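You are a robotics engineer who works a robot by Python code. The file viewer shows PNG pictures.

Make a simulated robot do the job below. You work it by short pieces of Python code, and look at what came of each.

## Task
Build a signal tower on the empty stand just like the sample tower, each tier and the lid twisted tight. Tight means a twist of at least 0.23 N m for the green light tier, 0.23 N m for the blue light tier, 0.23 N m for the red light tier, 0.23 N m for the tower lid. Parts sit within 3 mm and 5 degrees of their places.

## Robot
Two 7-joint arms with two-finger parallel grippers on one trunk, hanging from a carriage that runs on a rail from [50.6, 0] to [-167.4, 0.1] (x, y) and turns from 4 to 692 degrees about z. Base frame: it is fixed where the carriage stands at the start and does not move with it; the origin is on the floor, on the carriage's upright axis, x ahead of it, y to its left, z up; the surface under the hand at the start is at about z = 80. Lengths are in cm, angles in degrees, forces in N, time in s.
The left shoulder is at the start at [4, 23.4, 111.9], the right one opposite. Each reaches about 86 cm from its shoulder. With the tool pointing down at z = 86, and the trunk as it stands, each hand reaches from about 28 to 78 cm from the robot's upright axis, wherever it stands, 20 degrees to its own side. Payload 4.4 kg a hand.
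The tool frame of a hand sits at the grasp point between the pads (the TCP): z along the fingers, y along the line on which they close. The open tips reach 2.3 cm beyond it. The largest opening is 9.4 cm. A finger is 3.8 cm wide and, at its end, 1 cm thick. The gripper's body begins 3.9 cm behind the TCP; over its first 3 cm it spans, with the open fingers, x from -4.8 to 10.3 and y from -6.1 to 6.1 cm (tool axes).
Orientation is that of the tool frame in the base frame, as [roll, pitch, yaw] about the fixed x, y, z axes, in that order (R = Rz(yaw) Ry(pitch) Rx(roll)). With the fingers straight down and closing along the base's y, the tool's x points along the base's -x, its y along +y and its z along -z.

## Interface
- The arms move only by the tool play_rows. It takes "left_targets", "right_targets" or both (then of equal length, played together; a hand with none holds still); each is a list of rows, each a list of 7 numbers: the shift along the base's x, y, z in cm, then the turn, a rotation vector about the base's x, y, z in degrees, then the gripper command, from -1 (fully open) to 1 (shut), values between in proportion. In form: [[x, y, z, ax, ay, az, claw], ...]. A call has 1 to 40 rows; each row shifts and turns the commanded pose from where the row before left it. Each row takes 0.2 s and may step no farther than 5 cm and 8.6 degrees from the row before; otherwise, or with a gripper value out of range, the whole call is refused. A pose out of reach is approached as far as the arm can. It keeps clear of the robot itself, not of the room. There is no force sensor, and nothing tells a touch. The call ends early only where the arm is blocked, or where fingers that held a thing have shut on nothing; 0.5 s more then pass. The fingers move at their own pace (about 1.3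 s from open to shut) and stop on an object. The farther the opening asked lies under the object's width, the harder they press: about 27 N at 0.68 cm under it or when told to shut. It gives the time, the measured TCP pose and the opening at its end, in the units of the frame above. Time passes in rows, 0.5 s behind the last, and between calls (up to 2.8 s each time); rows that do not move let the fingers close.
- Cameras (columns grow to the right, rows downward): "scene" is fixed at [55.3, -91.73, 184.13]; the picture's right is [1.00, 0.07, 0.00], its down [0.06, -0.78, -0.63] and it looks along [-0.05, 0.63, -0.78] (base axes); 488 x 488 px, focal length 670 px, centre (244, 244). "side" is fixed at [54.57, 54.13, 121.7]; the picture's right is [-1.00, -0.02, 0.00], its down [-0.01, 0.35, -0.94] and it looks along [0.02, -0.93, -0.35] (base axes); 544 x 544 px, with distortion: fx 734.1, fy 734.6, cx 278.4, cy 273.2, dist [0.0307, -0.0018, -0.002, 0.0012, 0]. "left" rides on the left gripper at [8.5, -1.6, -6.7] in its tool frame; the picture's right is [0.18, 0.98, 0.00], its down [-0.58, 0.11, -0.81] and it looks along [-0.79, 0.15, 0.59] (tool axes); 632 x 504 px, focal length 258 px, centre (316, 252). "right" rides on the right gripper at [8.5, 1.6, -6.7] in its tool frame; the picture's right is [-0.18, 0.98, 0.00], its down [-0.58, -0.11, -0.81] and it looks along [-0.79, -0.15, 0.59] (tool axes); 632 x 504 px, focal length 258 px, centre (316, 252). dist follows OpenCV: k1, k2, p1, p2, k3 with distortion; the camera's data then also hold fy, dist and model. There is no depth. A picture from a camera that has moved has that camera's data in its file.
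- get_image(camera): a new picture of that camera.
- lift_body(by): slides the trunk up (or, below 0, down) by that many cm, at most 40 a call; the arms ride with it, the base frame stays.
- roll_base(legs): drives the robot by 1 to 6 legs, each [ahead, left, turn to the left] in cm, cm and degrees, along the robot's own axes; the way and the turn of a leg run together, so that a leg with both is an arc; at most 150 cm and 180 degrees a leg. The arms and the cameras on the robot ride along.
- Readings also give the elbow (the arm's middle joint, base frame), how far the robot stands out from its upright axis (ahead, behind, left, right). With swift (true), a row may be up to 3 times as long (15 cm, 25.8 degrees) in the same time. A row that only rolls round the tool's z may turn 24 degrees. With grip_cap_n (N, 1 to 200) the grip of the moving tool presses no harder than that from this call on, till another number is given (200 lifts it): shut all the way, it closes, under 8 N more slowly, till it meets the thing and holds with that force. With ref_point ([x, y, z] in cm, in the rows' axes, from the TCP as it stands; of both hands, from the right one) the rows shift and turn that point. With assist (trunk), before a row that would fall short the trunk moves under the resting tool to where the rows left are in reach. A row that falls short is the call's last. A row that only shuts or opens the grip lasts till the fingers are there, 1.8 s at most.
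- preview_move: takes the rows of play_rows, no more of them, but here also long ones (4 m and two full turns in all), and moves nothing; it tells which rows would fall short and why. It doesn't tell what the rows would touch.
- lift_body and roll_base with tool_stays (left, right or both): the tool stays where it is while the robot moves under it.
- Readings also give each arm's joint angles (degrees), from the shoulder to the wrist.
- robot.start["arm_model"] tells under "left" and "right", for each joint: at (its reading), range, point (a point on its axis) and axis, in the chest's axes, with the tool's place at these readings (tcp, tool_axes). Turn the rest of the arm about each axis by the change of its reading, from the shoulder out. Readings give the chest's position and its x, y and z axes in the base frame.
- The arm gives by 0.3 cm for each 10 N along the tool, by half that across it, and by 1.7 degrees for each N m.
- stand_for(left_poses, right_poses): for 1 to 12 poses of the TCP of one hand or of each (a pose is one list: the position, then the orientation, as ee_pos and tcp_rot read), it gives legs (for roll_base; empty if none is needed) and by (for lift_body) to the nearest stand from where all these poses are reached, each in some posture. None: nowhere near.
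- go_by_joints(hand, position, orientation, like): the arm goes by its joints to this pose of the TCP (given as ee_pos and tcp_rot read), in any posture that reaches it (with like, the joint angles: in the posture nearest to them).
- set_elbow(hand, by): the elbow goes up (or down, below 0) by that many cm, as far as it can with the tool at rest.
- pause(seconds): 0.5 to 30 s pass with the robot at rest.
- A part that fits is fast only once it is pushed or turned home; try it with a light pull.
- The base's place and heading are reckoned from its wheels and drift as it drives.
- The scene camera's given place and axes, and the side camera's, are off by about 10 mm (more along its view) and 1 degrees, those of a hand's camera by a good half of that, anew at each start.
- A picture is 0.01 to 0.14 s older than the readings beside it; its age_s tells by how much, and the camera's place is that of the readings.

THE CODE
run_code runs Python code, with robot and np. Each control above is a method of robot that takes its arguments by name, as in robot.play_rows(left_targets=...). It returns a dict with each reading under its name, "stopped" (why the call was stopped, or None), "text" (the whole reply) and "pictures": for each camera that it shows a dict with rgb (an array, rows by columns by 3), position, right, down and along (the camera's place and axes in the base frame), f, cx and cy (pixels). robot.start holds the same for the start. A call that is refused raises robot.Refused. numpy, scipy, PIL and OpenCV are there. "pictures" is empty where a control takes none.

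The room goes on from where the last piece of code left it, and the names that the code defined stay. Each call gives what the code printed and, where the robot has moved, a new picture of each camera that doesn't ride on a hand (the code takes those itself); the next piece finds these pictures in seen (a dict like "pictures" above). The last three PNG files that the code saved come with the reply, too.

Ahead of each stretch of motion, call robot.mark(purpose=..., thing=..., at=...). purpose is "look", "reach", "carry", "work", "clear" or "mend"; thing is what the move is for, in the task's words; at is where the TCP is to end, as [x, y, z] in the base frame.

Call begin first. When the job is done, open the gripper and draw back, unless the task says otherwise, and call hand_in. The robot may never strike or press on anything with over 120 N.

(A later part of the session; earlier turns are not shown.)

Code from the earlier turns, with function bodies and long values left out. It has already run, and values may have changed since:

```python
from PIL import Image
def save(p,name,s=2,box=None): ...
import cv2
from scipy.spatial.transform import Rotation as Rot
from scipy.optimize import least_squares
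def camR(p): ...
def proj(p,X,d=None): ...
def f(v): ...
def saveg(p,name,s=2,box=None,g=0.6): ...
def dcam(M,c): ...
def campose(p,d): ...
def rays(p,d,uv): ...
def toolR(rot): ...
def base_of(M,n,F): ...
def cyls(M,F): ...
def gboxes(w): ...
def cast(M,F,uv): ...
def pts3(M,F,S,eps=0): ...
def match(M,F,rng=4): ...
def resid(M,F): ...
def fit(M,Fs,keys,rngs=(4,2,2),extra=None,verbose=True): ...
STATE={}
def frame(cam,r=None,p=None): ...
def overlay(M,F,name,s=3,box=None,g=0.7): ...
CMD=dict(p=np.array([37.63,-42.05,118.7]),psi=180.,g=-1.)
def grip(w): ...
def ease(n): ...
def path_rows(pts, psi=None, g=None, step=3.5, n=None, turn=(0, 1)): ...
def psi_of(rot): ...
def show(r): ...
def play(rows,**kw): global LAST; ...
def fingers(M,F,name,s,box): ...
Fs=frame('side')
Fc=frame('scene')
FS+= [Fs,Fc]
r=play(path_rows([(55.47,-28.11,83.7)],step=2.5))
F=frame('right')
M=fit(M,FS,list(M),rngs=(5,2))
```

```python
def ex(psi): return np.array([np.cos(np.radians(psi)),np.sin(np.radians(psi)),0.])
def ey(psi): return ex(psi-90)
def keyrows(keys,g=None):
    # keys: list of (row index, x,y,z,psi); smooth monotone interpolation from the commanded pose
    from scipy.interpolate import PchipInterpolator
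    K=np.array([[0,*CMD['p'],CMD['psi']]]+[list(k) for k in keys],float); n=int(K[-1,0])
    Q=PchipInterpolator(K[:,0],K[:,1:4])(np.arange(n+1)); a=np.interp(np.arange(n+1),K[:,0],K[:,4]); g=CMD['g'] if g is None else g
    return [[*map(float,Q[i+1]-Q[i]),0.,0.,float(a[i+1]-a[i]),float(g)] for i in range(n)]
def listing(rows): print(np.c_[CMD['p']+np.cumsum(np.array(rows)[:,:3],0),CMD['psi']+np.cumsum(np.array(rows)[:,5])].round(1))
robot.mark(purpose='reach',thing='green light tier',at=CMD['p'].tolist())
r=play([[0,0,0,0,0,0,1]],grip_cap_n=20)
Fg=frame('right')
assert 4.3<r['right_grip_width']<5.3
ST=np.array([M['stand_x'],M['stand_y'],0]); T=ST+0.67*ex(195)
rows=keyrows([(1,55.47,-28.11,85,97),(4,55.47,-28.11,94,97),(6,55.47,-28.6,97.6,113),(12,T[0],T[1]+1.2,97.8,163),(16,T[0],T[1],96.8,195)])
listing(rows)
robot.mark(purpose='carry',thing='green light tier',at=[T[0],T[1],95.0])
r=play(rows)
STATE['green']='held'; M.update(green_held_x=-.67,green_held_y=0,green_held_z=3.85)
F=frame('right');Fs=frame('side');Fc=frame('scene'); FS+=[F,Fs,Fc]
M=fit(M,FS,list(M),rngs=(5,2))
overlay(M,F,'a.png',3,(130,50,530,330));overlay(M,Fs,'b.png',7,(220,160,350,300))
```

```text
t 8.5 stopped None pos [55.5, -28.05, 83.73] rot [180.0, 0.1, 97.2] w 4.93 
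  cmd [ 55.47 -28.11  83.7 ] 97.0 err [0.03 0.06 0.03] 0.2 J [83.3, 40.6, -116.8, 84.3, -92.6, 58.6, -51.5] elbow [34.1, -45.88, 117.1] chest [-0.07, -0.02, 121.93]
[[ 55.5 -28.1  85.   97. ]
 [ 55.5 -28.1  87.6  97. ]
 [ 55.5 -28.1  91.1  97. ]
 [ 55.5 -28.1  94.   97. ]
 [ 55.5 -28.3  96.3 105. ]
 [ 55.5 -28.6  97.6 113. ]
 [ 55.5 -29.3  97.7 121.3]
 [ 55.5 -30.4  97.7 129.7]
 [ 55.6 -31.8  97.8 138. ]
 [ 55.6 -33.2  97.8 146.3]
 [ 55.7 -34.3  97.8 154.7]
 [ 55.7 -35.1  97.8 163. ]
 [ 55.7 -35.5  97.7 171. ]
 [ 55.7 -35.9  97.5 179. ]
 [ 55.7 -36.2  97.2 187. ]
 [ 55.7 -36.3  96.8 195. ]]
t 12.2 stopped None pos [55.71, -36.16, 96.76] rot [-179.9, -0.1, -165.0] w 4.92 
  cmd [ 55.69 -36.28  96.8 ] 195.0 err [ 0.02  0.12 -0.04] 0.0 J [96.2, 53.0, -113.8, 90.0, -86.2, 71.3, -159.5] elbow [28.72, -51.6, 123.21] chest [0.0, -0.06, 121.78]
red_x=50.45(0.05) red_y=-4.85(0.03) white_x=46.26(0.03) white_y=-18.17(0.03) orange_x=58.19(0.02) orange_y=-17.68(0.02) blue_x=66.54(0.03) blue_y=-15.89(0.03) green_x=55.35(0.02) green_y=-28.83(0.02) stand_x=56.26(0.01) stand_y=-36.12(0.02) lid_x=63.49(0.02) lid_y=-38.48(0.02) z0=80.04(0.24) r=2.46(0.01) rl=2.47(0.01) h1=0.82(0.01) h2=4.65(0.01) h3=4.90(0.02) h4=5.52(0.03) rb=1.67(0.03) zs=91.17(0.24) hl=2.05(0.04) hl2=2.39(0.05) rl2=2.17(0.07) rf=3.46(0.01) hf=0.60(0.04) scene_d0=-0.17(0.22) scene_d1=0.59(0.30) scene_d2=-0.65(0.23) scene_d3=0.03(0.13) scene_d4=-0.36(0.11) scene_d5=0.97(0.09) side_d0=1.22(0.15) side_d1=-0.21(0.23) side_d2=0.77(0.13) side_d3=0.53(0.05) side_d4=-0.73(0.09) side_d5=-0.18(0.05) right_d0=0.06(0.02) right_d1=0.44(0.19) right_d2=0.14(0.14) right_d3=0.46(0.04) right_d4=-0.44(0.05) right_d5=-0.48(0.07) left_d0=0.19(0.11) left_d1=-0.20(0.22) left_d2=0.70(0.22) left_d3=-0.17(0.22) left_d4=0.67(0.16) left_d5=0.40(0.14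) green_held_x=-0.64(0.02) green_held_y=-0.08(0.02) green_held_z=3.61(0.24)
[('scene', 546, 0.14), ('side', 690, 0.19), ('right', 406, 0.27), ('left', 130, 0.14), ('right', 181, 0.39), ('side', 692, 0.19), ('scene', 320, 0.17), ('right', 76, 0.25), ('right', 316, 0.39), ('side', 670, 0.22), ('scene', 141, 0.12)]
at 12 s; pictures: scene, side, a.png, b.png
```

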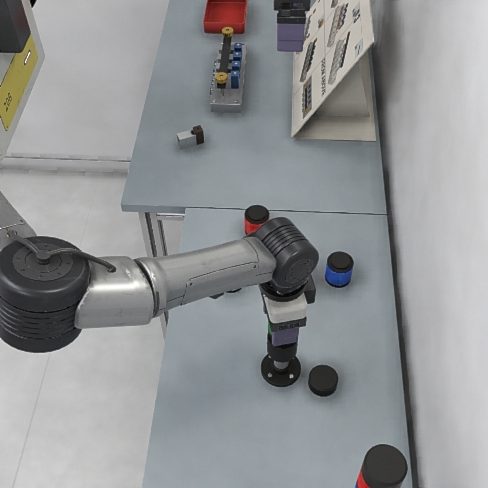

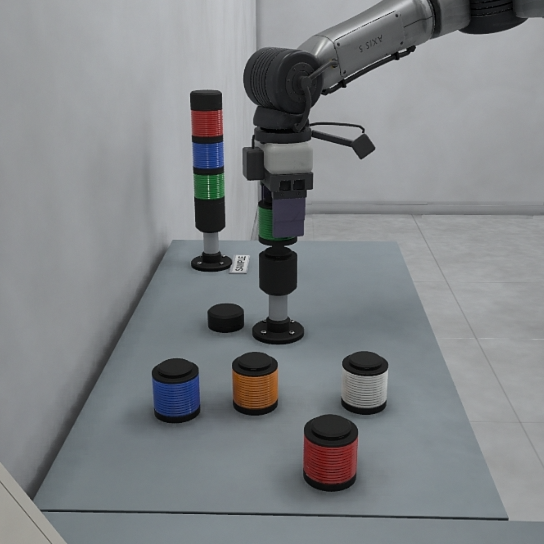

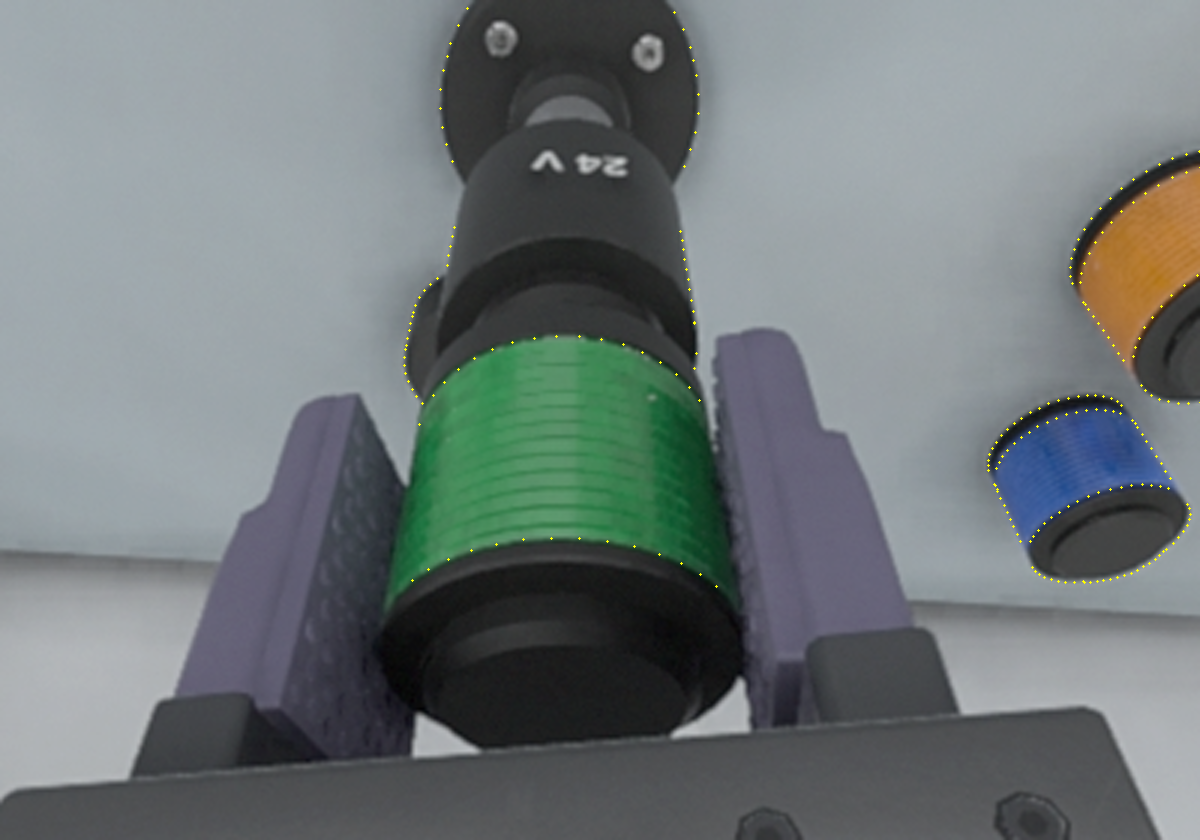

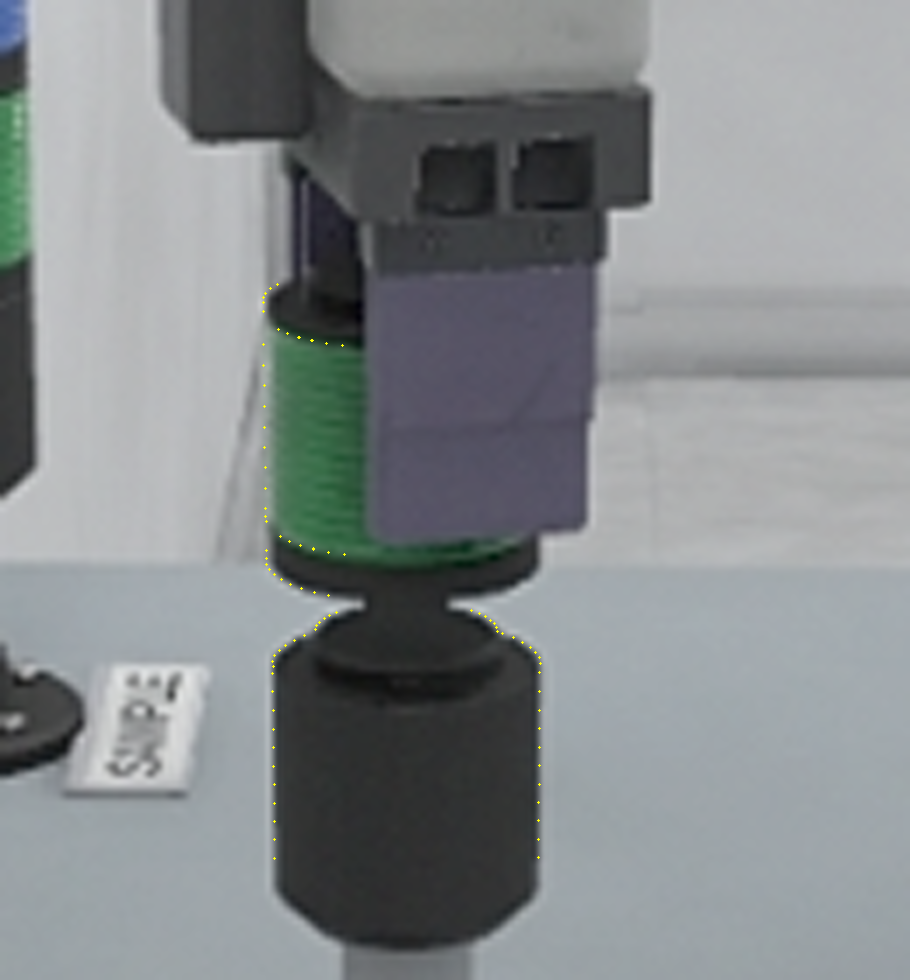

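```python
def setcam(F,pos=None,rot=None):
    # hand-camera frames: take the TCP pose from the camera's own data, for consistency
    if F['cam']=='right':
        F['pos']=np.array(F['p']['position'])-toolR(F['rot'])@CAMT
CAMT=np.mean([(np.array(G['p']['position'])-G['hands']['right'][0])@toolR(G['rot']) for G in FS if G['cam']=='right'],0)
print([((np.array(G['p']['position'])-G['hands']['right'][0])@toolR(G['rot'])).round(2) for G in FS if G['cam']=='right'])
for G in FS: setcam(G)
def rel(N,G,a,b): return (base_of(N,a,G)-base_of(N,b,G)).round(2)
for GG in ([F],[Fs],[F,Fs,Fc]):
    N=fit(M,GG,['stand_x','stand_y','green_held_x','green_held_y','green_held_z'],rngs=(2,2)); print('rel',rel(N,GG[0],'green','stand'),GG[0]['pos'])
```

```text
[array([ 8.37,  1.55, -6.74]), array([ 8.65,  1.55, -6.81]), array([ 8.5 ,  1.52, -6.59]), array([ 8.6,  1.6, -6.6])]
stand_x=56.26(0.02) stand_y=-36.10(0.01) green_held_x=-0.74(0.04) green_held_y=-0.14(0.02) green_held_z=3.54(0.05)
[('right', 321, 0.39)]
rel [1.200e-01 1.000e-02 1.309e+01] [ 55.63072376 -36.13598877  96.67212061]
stand_x=56.26(0.02) stand_y=-36.09(0.06) green_held_x=-0.58(0.20) green_held_y=0.13(0.95) green_held_z=3.61(0.29)
[('side', 724, 0.15)]
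rel [-0.03  0.19 13.1 ] [ 55.71 -36.16  96.76]
stand_x=56.26(0.01) stand_y=-36.10(0.01) green_held_x=-0.74(0.02) green_held_y=-0.13(0.02) green_held_z=3.55(0.02)
[('right', 321, 0.4), ('side', 729, 0.33), ('scene', 147, 0.13)]
rel [ 0.11  0.02 13.08] [ 55.63072376 -36.13598877  96.67212061]
at 12 s; pictures: none, as the robot has not moved
```

```python
RC=np.mean([toolR(G['hands']['right'][1]).T@camR(G['p']) for G in FS if G['cam']=='right'],0); u_,s_,v_=np.linalg.svd(RC); RC=u_@v_
def unify(Fl):
    # one TCP pose for all pictures taken at one rest
    H=[G for G in Fl if G['cam']=='right'][0]
    R1=toolR(H['hands']['right'][1]); R2=camR(H['p'])@RC.T; R=Rot.from_matrix([R1,R2]).mean()
    pos=0.5*(H['hands']['right'][0]+np.array(H['p']['position'])-R2@CAMT); rot=R.as_euler('xyz',degrees=True); R=R.as_matrix()
    H['psi_cam']=np.degrees(np.arctan2(R2[1,0],R2[0,0]))
    p=dict(H['p']); p['position']=pos+R@CAMT; p['right'],p['down'],p['along']=(R@RC).T; H['p']=p
    for G in Fl: G['pos']=pos; G['rot']=rot
    return Fl
def look():
    Fl=unify([frame('right'),frame('side'),frame('scene')]); H=Fl[0]
    print('  mean pose err',(H['pos']-CMD['p']).round(2),'cam yaw err',round((H['psi_cam']-CMD['psi']+180)%360-180,2)); return Fl
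unify([F,Fs,Fc])
robot.mark(purpose='carry',thing='green light tier',at=[55.6,-36.29,94.75])
r=play(keyrows([(1,55.62,-36.29,96.2,195),(2,55.6,-36.29,95.6,195),(5,55.6,-36.29,94.75,195)]))
F,Fs,Fc=look()
def heldfit(n,Fl):
    N=fit(M,Fl[:1],[f'{n}_held_{a}' for a in 'xyz'],rngs=(6,2)); return N
N=heldfit('green',[F]); match(N,Fs,2)
overlay(N,F,'a.png',3,(130,50,530,330));overlay(N,Fs,'b.png',7,(220,160,350,300))
```

```text
t 13.4 stopped None pos [55.63, -36.22, 95.28] rot [-179.9, 0.0, -165.1] w 4.93 
  cmd [ 55.6  -36.29  94.75] 195.0 err [0.03 0.07 0.53] -0.1 J [94.4, 52.7, -113.9, 89.5, -87.1, 69.7, -159.2] elbow [28.88, -51.72, 122.67] chest [0.03, -0.08, 121.82]
  mean pose err [0.1  0.17 0.47] cam yaw err -0.13
green_held_x=-0.80(0.04) green_held_y=-0.15(0.02) green_held_z=3.64(0.05)
[('right', 287, 1.63)]
at 13 s; pictures: scene, side, a.png, b.png
```

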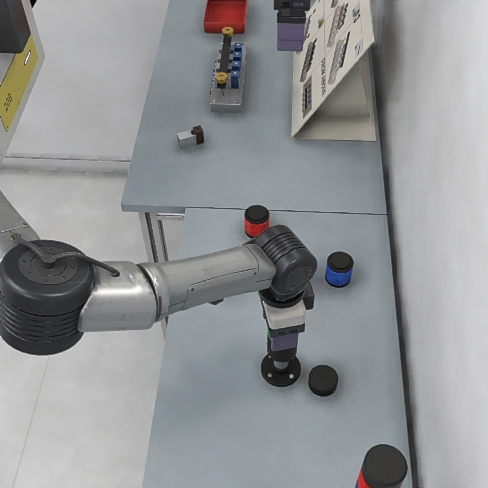

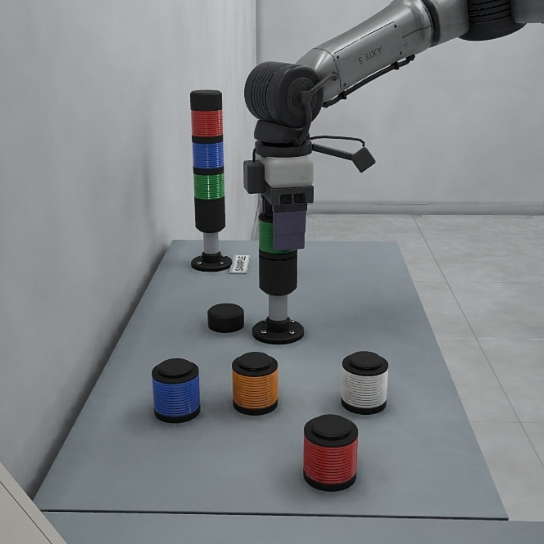

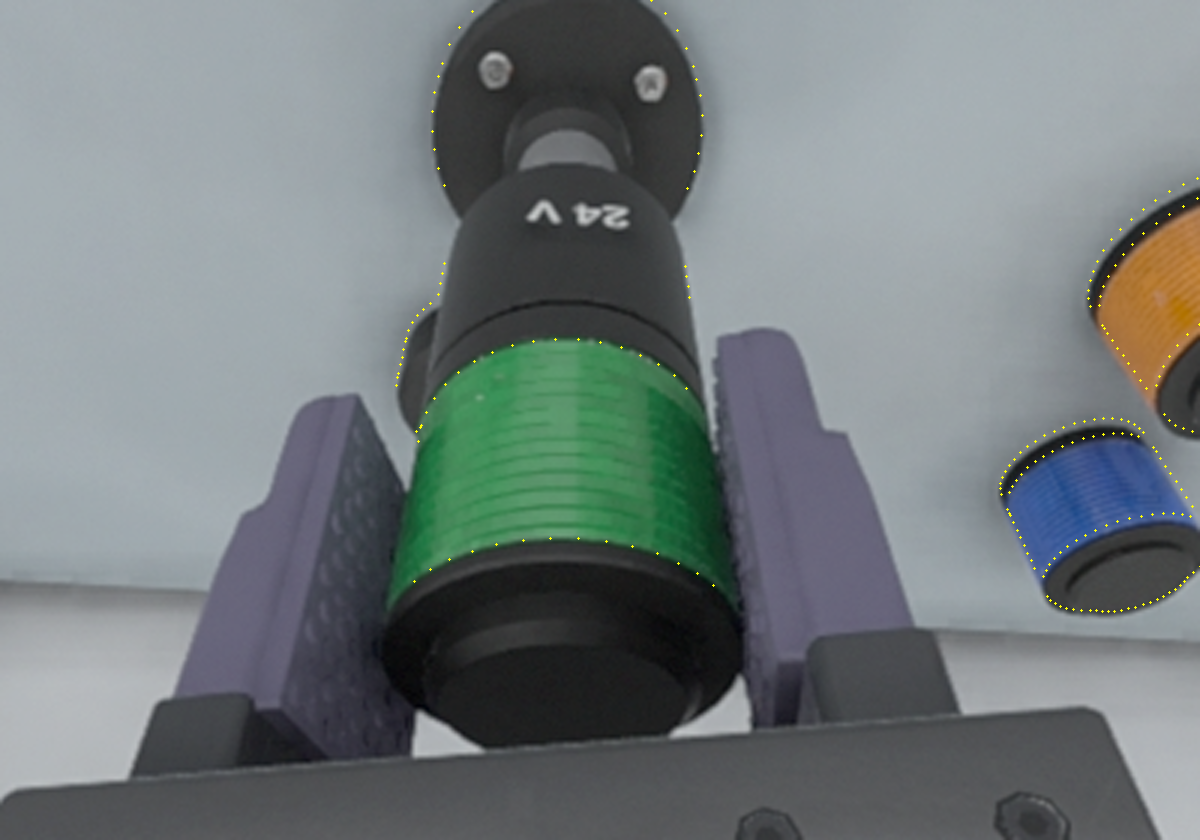

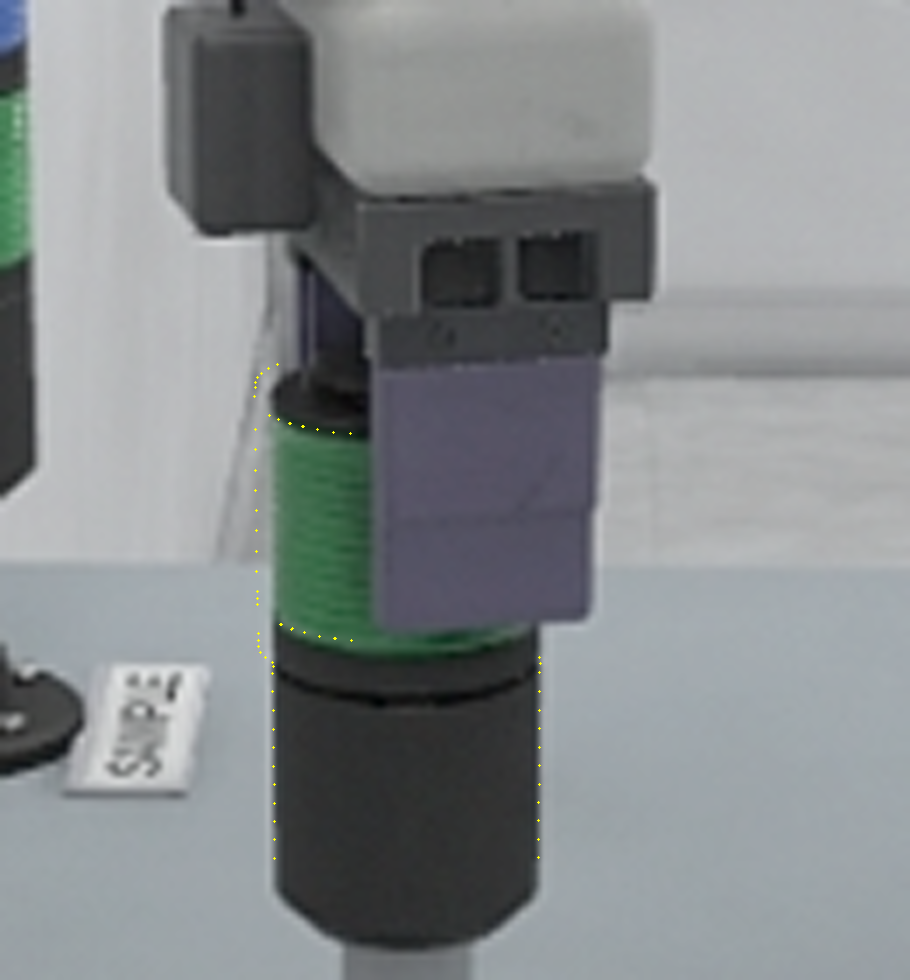

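```python
def posefit(Fl,n=None,verbose=True):
    # hand pose from the still scene in the hand camera, and the held part's place in the hand
    H=Fl[0]; keys=[f'{n}_held_{a}' for a in 'xyz'] if n else []; N=dict(M)
    pos0=H['hands']['right'][0]; R0=toolR(H['hands']['right'][1]); v=np.r_[np.zeros(6),[M[k] for k in keys]]
    def ap(v):
        R=Rot.from_rotvec(np.radians(v[3:6])).as_matrix()@R0; pos=pos0+v[:3]; N.update(zip(keys,v[6:]))
        p=dict(H['p']); p['position']=pos+R@CAMT; p['right'],p['down'],p['along']=(R@RC).T; H['p']=p
        for G in Fl: G['pos']=pos; G['rot']=Rot.from_matrix(R).as_euler('xyz',degrees=True)
    def f(v):
        ap(v); e=np.concatenate([resid(N,G) for G in Fl[:1]]); e=np.sign(e)*np.sqrt(.5*(np.sqrt(1+e*e/.25)-1))
        return np.r_[e/.7,v[:3]/.08,v[3:6]/.12]
    for rng in(5,2):
        ap(v); match(N,H,rng); v=least_squares(f,v,max_nfev=15).x
    ap(v)
    for G in Fl[1:]: match(N,G,2)
    if verbose: print('  seen pose err',(H['pos']-CMD['p']).round(2),'yaw',round((psi_of(H['rot'])-CMD['psi']+180)%360-180,2),'held',v[6:].round(2),'rms',np.std(resid(N,H)).round(2),len(H['m'][0]), 'base',base_of(N,n,H).round(2) if n else '')
    return N
N=posefit(FS[-3:],'green')
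N=posefit([F,Fs,Fc],'green'); H0=[F,Fs,Fc]
def twist(deg,off,dz=0,rate=8.5):
    n=int(np.ceil(deg/rate)); a=CMD['psi']-np.linspace(0,deg,n+1); Q=np.array([off*ex(x) for x in a])
    return [[float(Q[i+1,0]-Q[i,0]),float(Q[i+1,1]-Q[i,1]),dz/n,0.,0.,-deg/n,1.] for i in range(n)]
robot.mark(purpose='work',thing='green light tier',at=[56.25,-36.11,94.8])
r=play(twist(60,0.68))
Fl=look(); N=posefit(Fl,'green'); H1=Fl
overlay(N,Fl[0],'a.png',3,(130,50,530,330));overlay(N,Fl[1],'b.png',7,(220,160,350,300))
```

```text
seen pose err [0.02 0.11 1.95] yaw 0.05 held [-0.73 -0.14  3.59] rms 0.22 322 base [ 56.37 -36.14  93.12]
  seen pose err [-0.09  0.12  0.32] yaw -0.04 held [-0.81 -0.15  3.67] rms 0.24 314 base [ 56.34 -36.11  91.41]
t 15.4 stopped None pos [55.78, -35.56, 94.9] rot [-179.8, 0.0, 134.9] w 4.93 
  cmd [ 55.78 -35.63  94.75] 135.0 err [0.   0.07 0.15] -0.1 J [93.6, 51.9, -113.2, 89.2, -87.4, 69.9, -98.6] elbow [29.59, -51.23, 122.42] chest [0.04, -0.14, 122.16]
  mean pose err [0.06 0.07 0.2 ] cam yaw err -0.03
  seen pose err [0.09 0.1  0.1 ] yaw -0.02 held [-0.8  -0.15  3.64] rms 0.34 81 base [ 56.33 -36.21  91.21]
at 15 s; pictures: scene, side, a.png, b.png
```

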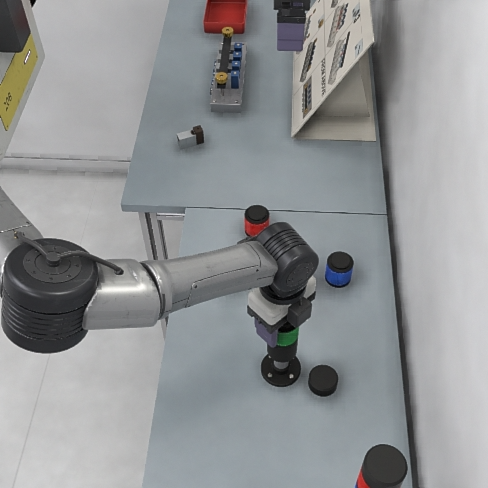

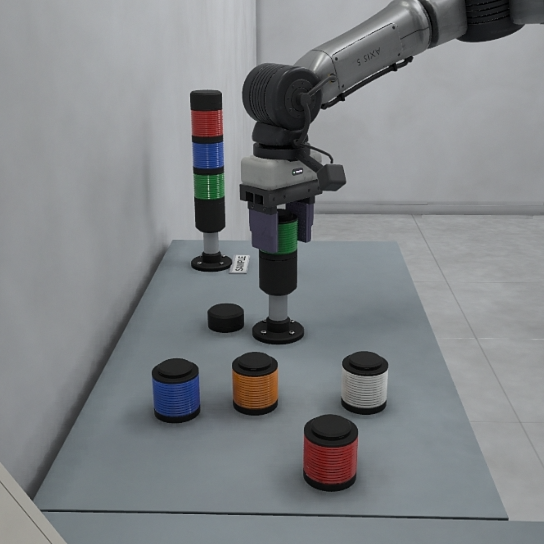

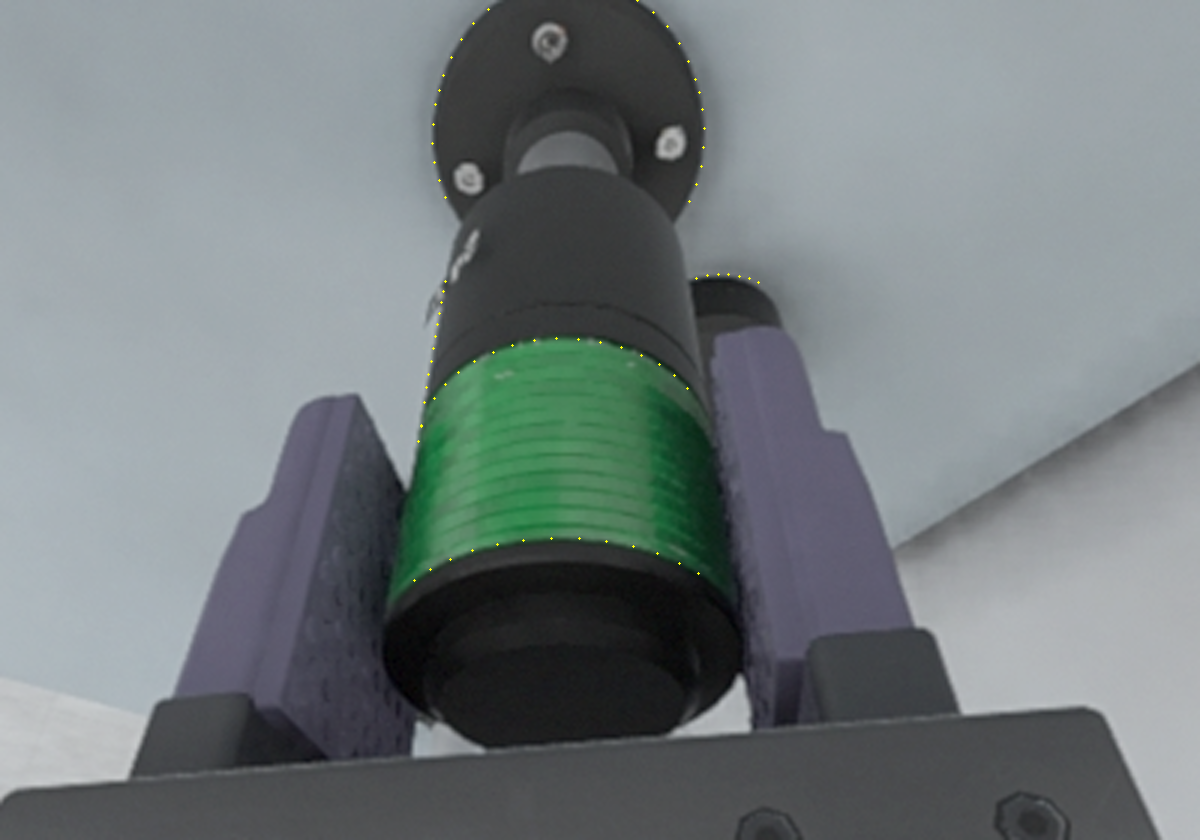

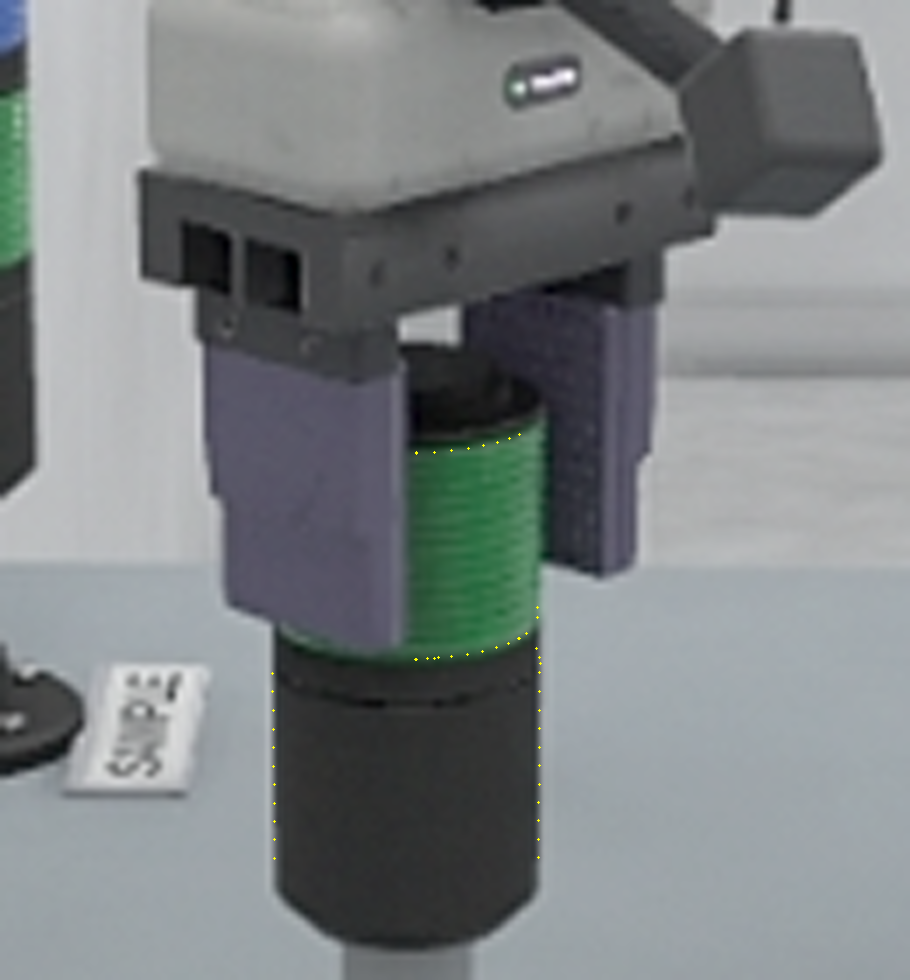

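```python
robot.mark(purpose='work',thing='green light tier',at=[56.15,-35.44,94.7])
r=play(twist(36,0.68,dz=-0.05,rate=6))
Fl=look(); N=posefit(Fl,'green'); H2=Fl
overlay(N,Fl[0],'a.png',3,(130,50,530,330));overlay(N,Fl[1],'b.png',7,(220,160,350,300))
print(r['text'])
```

```text
t 16.9 stopped None pos [56.31, -35.31, 94.99] rot [-179.9, 0.2, 99.9] w 4.93 
  cmd [ 56.15 -35.44  94.7 ] 99.0 err [0.16 0.13 0.29] 0.9 J [93.1, 51.2, -113.2, 88.3, -87.2, 69.5, -63.7] elbow [29.71, -50.68, 122.28] chest [0.07, -0.1, 122.25]
  mean pose err [0.12 0.05 0.25] cam yaw err 0.83
  seen pose err [0.13 0.09 0.16] yaw 1.11 held [-0.81 -0.16  3.63] rms 0.36 130 base [ 56.27 -36.19  91.23]
t: 16.9
left_ee_pos: [55.51, -1.16, 126.78]
left_tcp_rot: [-180.0, 0.0, 180.0]
left_grip_width: 9.41
left_joint angles: [98.8, 6.3, -67.5, 70.8, 90.8, -115.0, 66.5]
left_elbow: [40.79, 24.75, 129.36]
right_ee_pos: [56.31, -35.31, 94.99]
right_tcp_rot: [-179.9, 0.2, 99.9]
right_grip_width: 4.93
right_joint angles: [93.1, 51.2, -113.2, 88.3, -87.2, 69.5, -63.7]
right_elbow: [29.71, -50.68, 122.28]
right joints allow a turn about the tool's z of: [230.0, -110.0]
trunk travel left (down, up): [-35.6, 41.4]
robot x, y, heading: [-0.34, -0.18, -0.1]
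stands out: [61.6, 9.4, 32.6, 58.7]
chest position: [0.07, -0.1, 122.25]
chest axes: [[1.0, 0.0, 0.0003], [0.0, 1.0, -0.0002], [-0.0003, 0.0002, 1.0]]
at 17 s; pictures: scene, side, a.png, b.png
```

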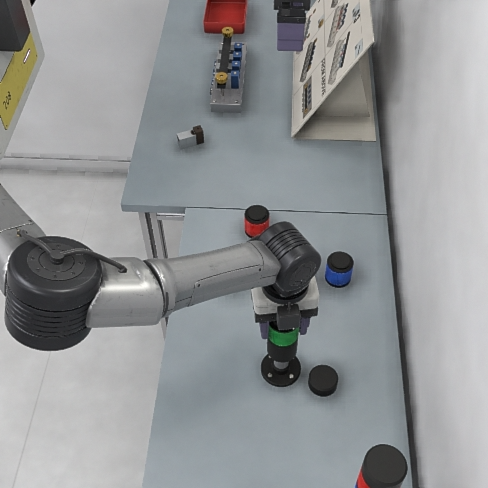

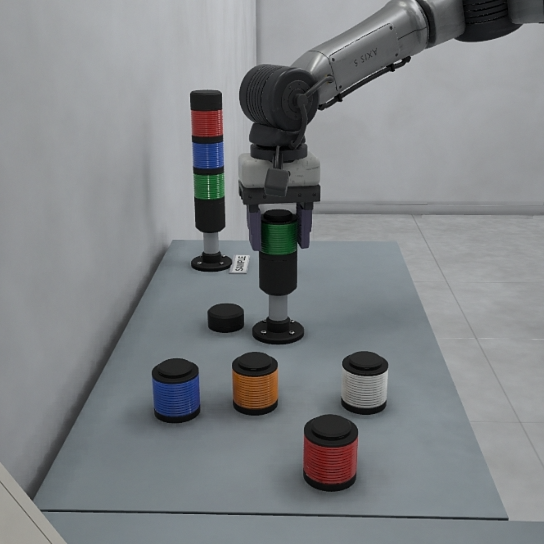

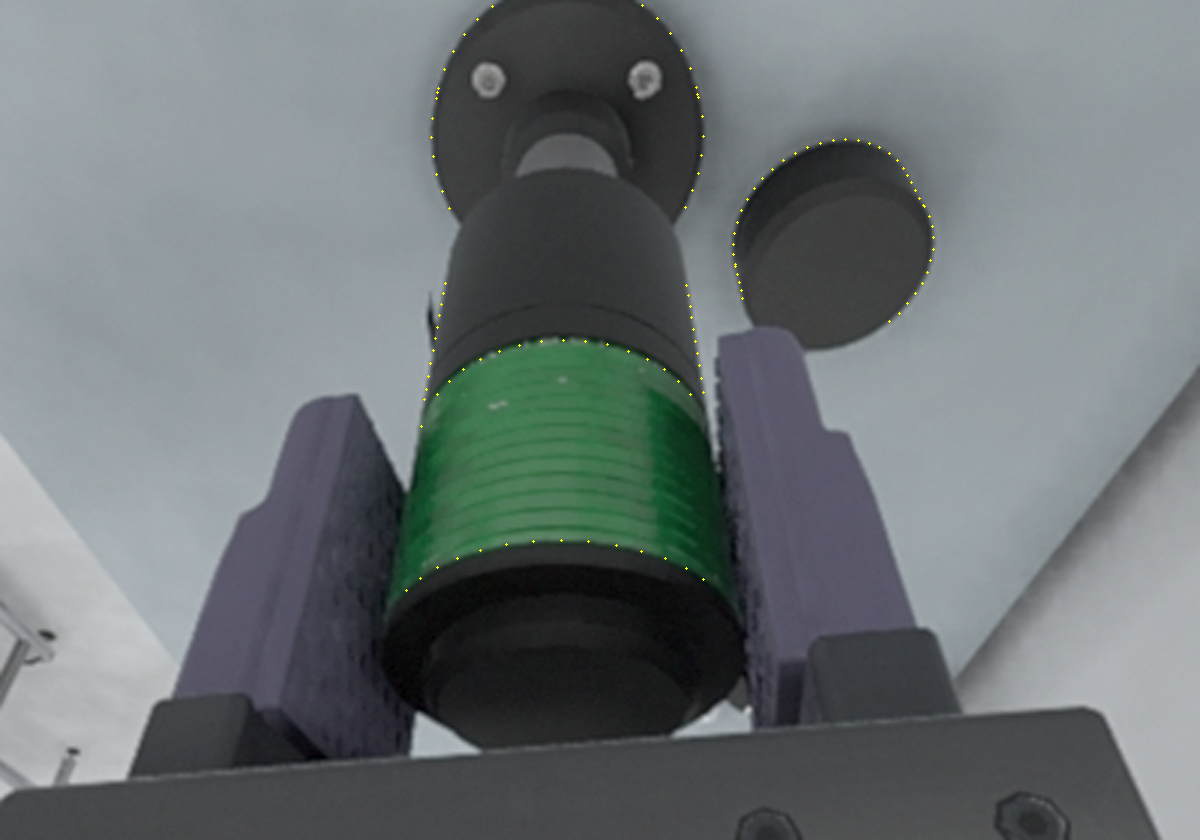

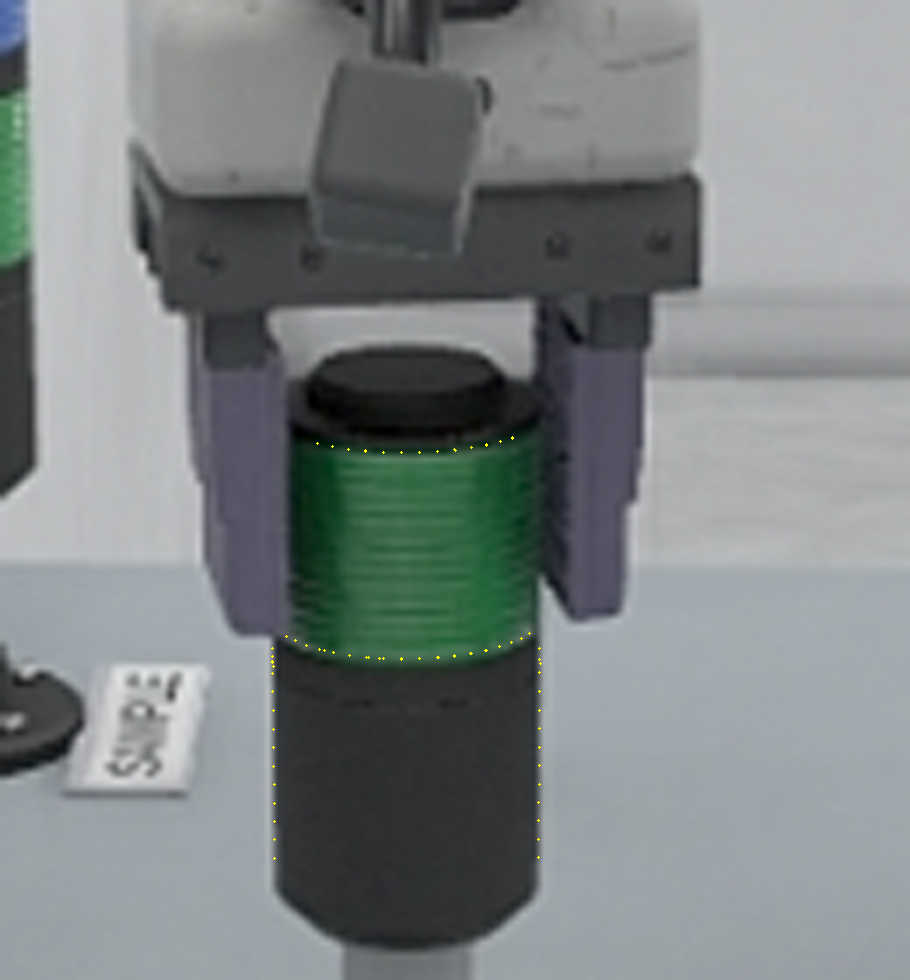

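```python
robot.mark(purpose='work',thing='green light tier',at=[56.26,-35.43,95.2])
r=play(twist(10,0.68,rate=5))
Fl=look(); N=posefit(Fl,'green'); H3=Fl
r=play([[0,0,0.28,0,0,0,1]]*2)
Fl=look(); N=posefit(Fl,'green'); H4=Fl
overlay(N,Fl[1],'b.png',7,(220,160,350,300))
for Hh in (H0,H1,H2,H3,H4):
    G=dict(Hh[1]); G['state']={'green':'on'}; N=dict(M,green_on_x=M['stand_x'],green_on_y=M['stand_y'],green_on_z=91.2); fit(N,[G],['green_on_z'],rngs=(3,2))
```

```text
t 17.6 stopped None pos [56.45, -35.34, 94.99] rot [179.9, -0.1, 89.9] w 5.01 
  cmd [ 56.27 -35.43  94.7 ] 89.0 err [0.18 0.09 0.29] 0.9 J [94.9, 50.8, -115.2, 88.2, -86.1, 68.8, -53.9] elbow [29.92, -50.62, 122.77] chest [-0.07, 0.01, 121.75]
  mean pose err [0.11 0.02 0.22] cam yaw err 0.93
  seen pose err [0.13 0.03 0.11] yaw 1.09 held [-0.8  -0.15  3.5 ] rms 0.3 136 base [ 56.26 -36.2   91.3 ]
t 18.2 stopped None pos [56.44, -35.34, 95.0] rot [-180.0, 0.1, 89.7] w 4.96 
  cmd [ 56.27 -35.43  95.26] 89.0 err [ 0.17  0.09 -0.26] 0.7 J [94.9, 50.9, -115.2, 88.3, -86.1, 68.9, -53.7] elbow [30.13, -50.8, 122.76] chest [-0.04, 0.05, 121.73]
  mean pose err [ 0.09  0.07 -0.36] cam yaw err 0.72
  seen pose err [ 0.14  0.05 -0.46] yaw 0.75 held [-0.81 -0.15  3.52] rms 0.29 134 base [ 56.25 -36.19  91.28]
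green_on_z=91.39(0.03)
[('side', 700, 0.16)]
green_on_z=91.26(0.02)
[('side', 693, 0.15)]
green_on_z=91.18(0.02)
[('side', 720, 0.15)]
green_on_z=91.19(0.02)
[('side', 725, 0.15)]
green_on_z=91.19(0.02)
[('side', 726, 0.16)]
at 18 s; pictures: scene, side, b.png
```

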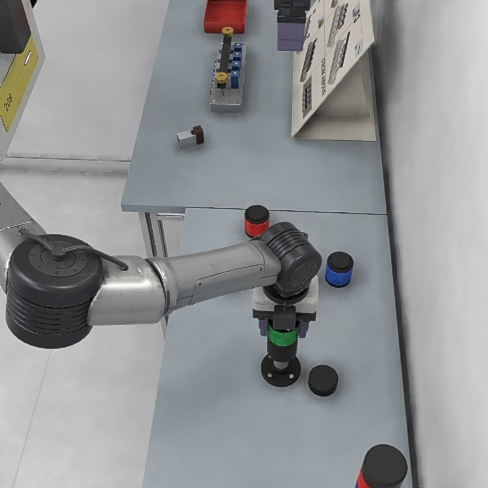

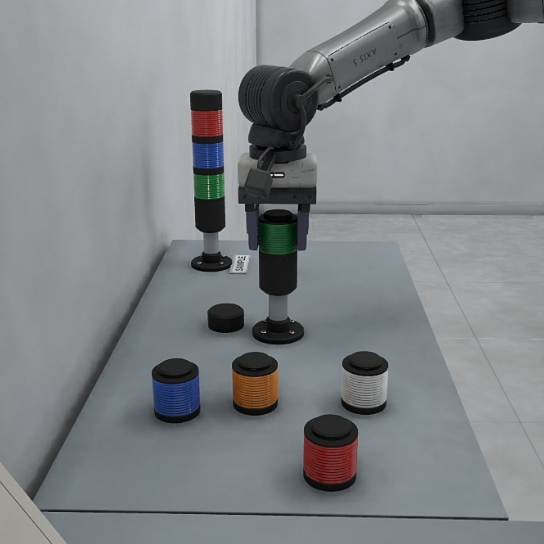

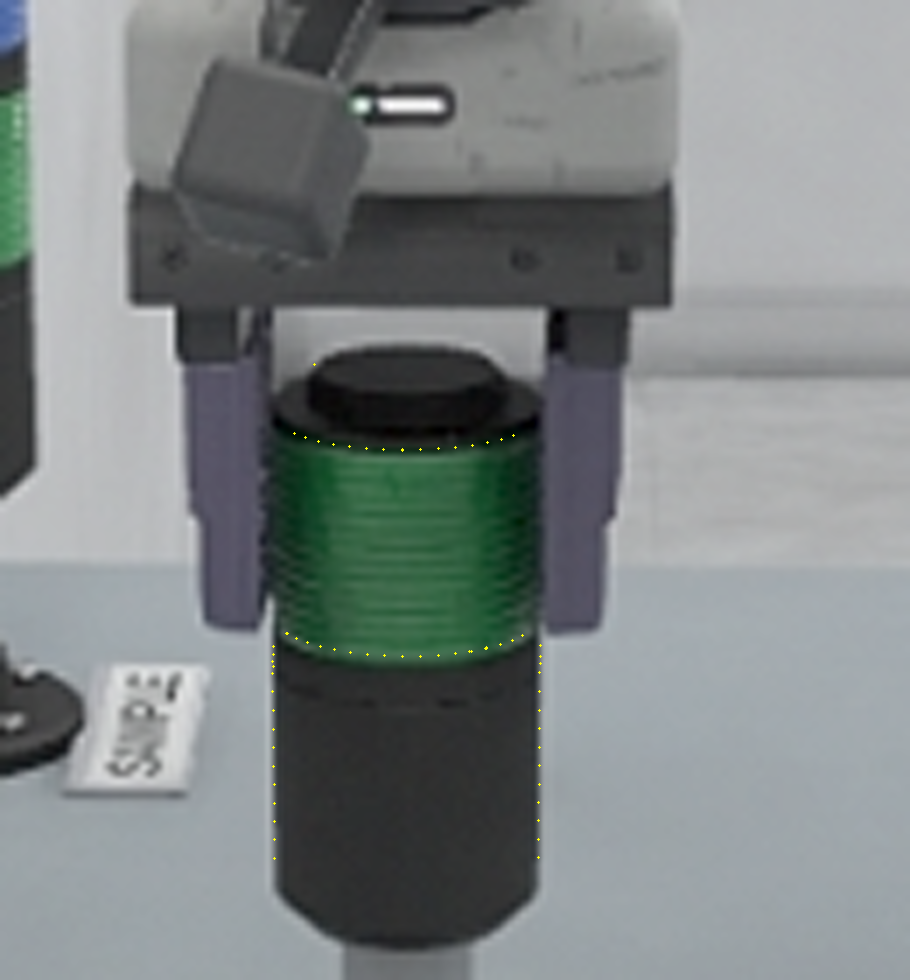

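```python
STATE['green']='on'; M.update(green_on_x=M['stand_x'],green_on_y=M['stand_y'],green_on_z=91.19)
robot.mark(purpose='clear',thing='green light tier',at=[56.5,-32,99.6])
r=play([[0,0,0,0,0,0,grip(8)]])
B=np.array([M['blue_x'],M['blue_y']-0.03])
rows=keyrows([(1,56.27,-35.1,96.8,89),(3,56.8,-31.5,99.8,95),(8,63.5,-19.5,96,137),(11,B[0],B[1]-.1,90,162),(12,B[0],B[1],87.8,170),(14,B[0],B[1],84.5,170),(15,B[0],B[1],83.7,170)])
listing(rows); pv=robot.preview_move(right_targets=rows)['text']; print(pv); assert 'every row is in reach' in pv and r['right_grip_width']>7.5
robot.mark(purpose='reach',thing='blue light tier',at=[B[0],B[1],83.7])
r=play(rows)
Fl=look(); N=posefit(Fl); print('blue in tool',(base_of(M,'blue',Fl[0])-Fl[0]['pos'])@toolR(Fl[0]['rot']))
overlay(N,Fl[0],'a.png',2)
fit(M,Fl[1:],['green_on_x','green_on_y','green_on_z'],rngs=(3,2));
```

```text
t 19.2 stopped None pos [56.39, -35.19, 95.37] rot [-179.9, 0.2, 89.1] w 7.97 
  cmd [ 56.27 -35.43  95.26] 89.0 err [0.12 0.24 0.11] 0.1 J [95.3, 51.0, -115.0, 88.4, -85.8, 69.4, -53.2] elbow [29.83, -50.72, 122.96] chest [-0.09, 0.01, 121.76]
[[ 56.3 -35.1  96.8  89. ]
 [ 56.4 -33.7  98.7  92. ]
 [ 56.8 -31.5  99.8  95. ]
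 [ 57.6 -29.2  99.6 103.4]
 [ 58.9 -26.6  99.  111.8]
 [ 60.5 -23.9  98.2 120.2]
 [ 62.1 -21.4  97.1 128.6]
 [ 63.5 -19.5  96.  137. ]
 [ 64.8 -18.   94.4 145.3]
 [ 66.  -16.7  92.2 153.7]
 [ 66.5 -16.   90.  162. ]
 [ 66.5 -15.9  87.8 170. ]
 [ 66.5 -15.9  85.9 170. ]
 [ 66.5 -15.9  84.5 170. ]
 [ 66.5 -15.9  83.7 170. ]]
every row is in reach
t 22.6 stopped None pos [66.45, -15.73, 83.79] rot [-180.0, 0.1, 170.0] w 7.97 
  cmd [ 66.54 -15.92  83.7 ] 170.0 err [-0.09  0.19  0.09] 0.0 J [77.2, 14.3, -107.8, 47.0, -85.0, 66.4, -136.4] elbow [40.21, -29.61, 112.92] chest [0.07, -0.07, 122.0]
  mean pose err [-0.02  0.2   0.03] cam yaw err 0.05
  seen pose err [-0.31  0.07 -0.05] yaw -0.01 held [] rms 0.29 109 base 
blue in tool [-0.28619906  0.0123594   3.61346831]
green_on_x=56.28(0.02) green_on_y=-36.12(0.02) green_on_z=91.20(0.01)
[('side', 563, 0.29), ('scene', 395, 0.15)]
at 23 s; pictures: scene, side, a.png
```

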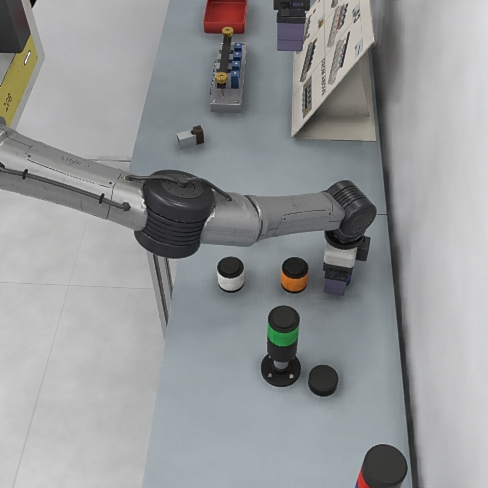

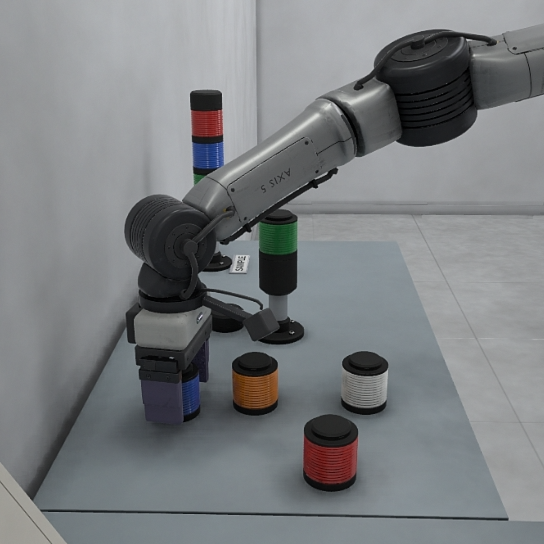

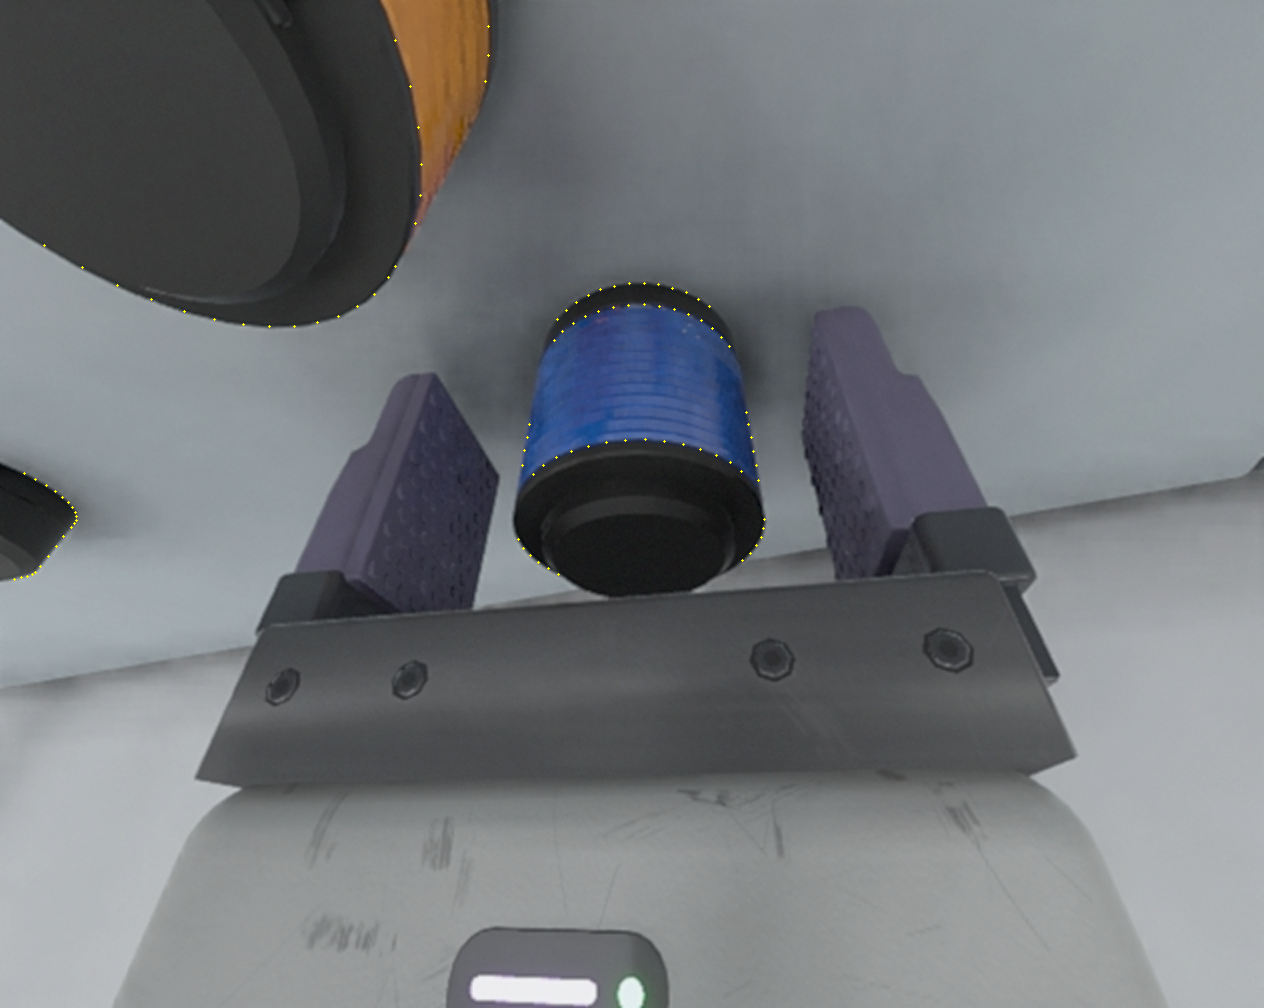

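```python
robot.mark(purpose='reach',thing='blue light tier',at=[66.72,-15.85,83.7])
r=play([[0.19,0.07,0,0,0,0,1],[0,0,0,0,0,0,1]])
assert 4.6<r['right_grip_width']<5.2
T=np.array([56.27,-36.25])
p=CMD['p']
rows=keyrows([(1,p[0],p[1],85.2,170),(3,p[0]-.3,p[1]-.6,91.5,170),(6,63.5,-22.5,99.5,170),(9,58.8,-31,102.8,170),(11,56.6,-35.5,102.5,170),(12,T[0],T[1],101.6,170)])
listing(rows)
robot.mark(purpose='carry',thing='blue light tier',at=[T[0],T[1],99.8])
r=play(rows)
STATE['blue']='held'; M.update(blue_held_x=-.1,blue_held_y=-.14,blue_held_z=3.62)
Fl=look(); N=posefit(Fl,'blue'); M.update({k:N[k] for k in N if 'blue_held' in k})
def fixedfit(Fl,n,z):
    GG=[dict(G) for G in Fl[1:]]
    for G in GG: G['state']=dict(G['state'],**{n:'on'})
    N=dict(M); N.update({n+'_on_x':M['stand_x'],n+'_on_y':M['stand_y'],n+'_on_z':z})
    return fit(N,GG,[n+'_on_x',n+'_on_z'],rngs=(3,2))
fixedfit(Fl,'blue',98.0)
overlay(N,Fl[0],'a.png',3,(130,50,530,330));saveg(Fl[1]['p'],'b.png',7,(220,130,350,270))
```

```text
t 23.9 stopped None pos [66.74, -15.82, 83.73] rot [-180.0, 0.1, 170.1] w 4.95 
  cmd [ 66.73 -15.85  83.7 ] 170.0 err [0.01 0.03 0.03] 0.1 J [77.1, 13.8, -107.6, 46.0, -84.8, 66.5, -137.0] elbow [39.89, -29.61, 112.59] chest [0.08, -0.07, 122.0]
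[[ 66.7 -15.8  85.2 170. ]
 [ 66.6 -16.   88.1 170. ]
 [ 66.4 -16.4  91.5 170. ]
 [ 65.8 -17.7  94.5 170. ]
 [ 64.7 -20.   97.4 170. ]
 [ 63.5 -22.5  99.5 170. ]
 [ 62.  -25.2 101.  170. ]
 [ 60.3 -28.2 102.3 170. ]
 [ 58.8 -31.  102.8 170. ]
 [ 57.5 -33.6 102.7 170. ]
 [ 56.6 -35.5 102.5 170. ]
 [ 56.3 -36.3 101.6 170. ]]
t 26.7 stopped None pos [56.23, -36.13, 101.63] rot [-180.0, 0.0, 170.1] w 4.89 
  cmd [ 56.27 -36.25 101.6 ] 170.0 err [-0.04  0.12  0.03] 0.1 J [98.6, 53.8, -109.6, 90.2, -84.9, 77.4, -135.1] elbow [28.38, -51.69, 124.65] chest [-0.04, -0.03, 122.08]
  mean pose err [ 0.05  0.14 -0.04] cam yaw err 0.16
  seen pose err [-0.19  0.11 -0.17] yaw 0.06 held [-0.13 -0.15  3.62] rms 0.17 168 base [ 56.19 -36.32  97.81]
blue_on_x=56.17(0.04) blue_on_z=97.86(0.03)
[('side', 679, 0.18), ('scene', 150, 0.13)]
at 27 s; pictures: scene, side, a.png, b.png
```

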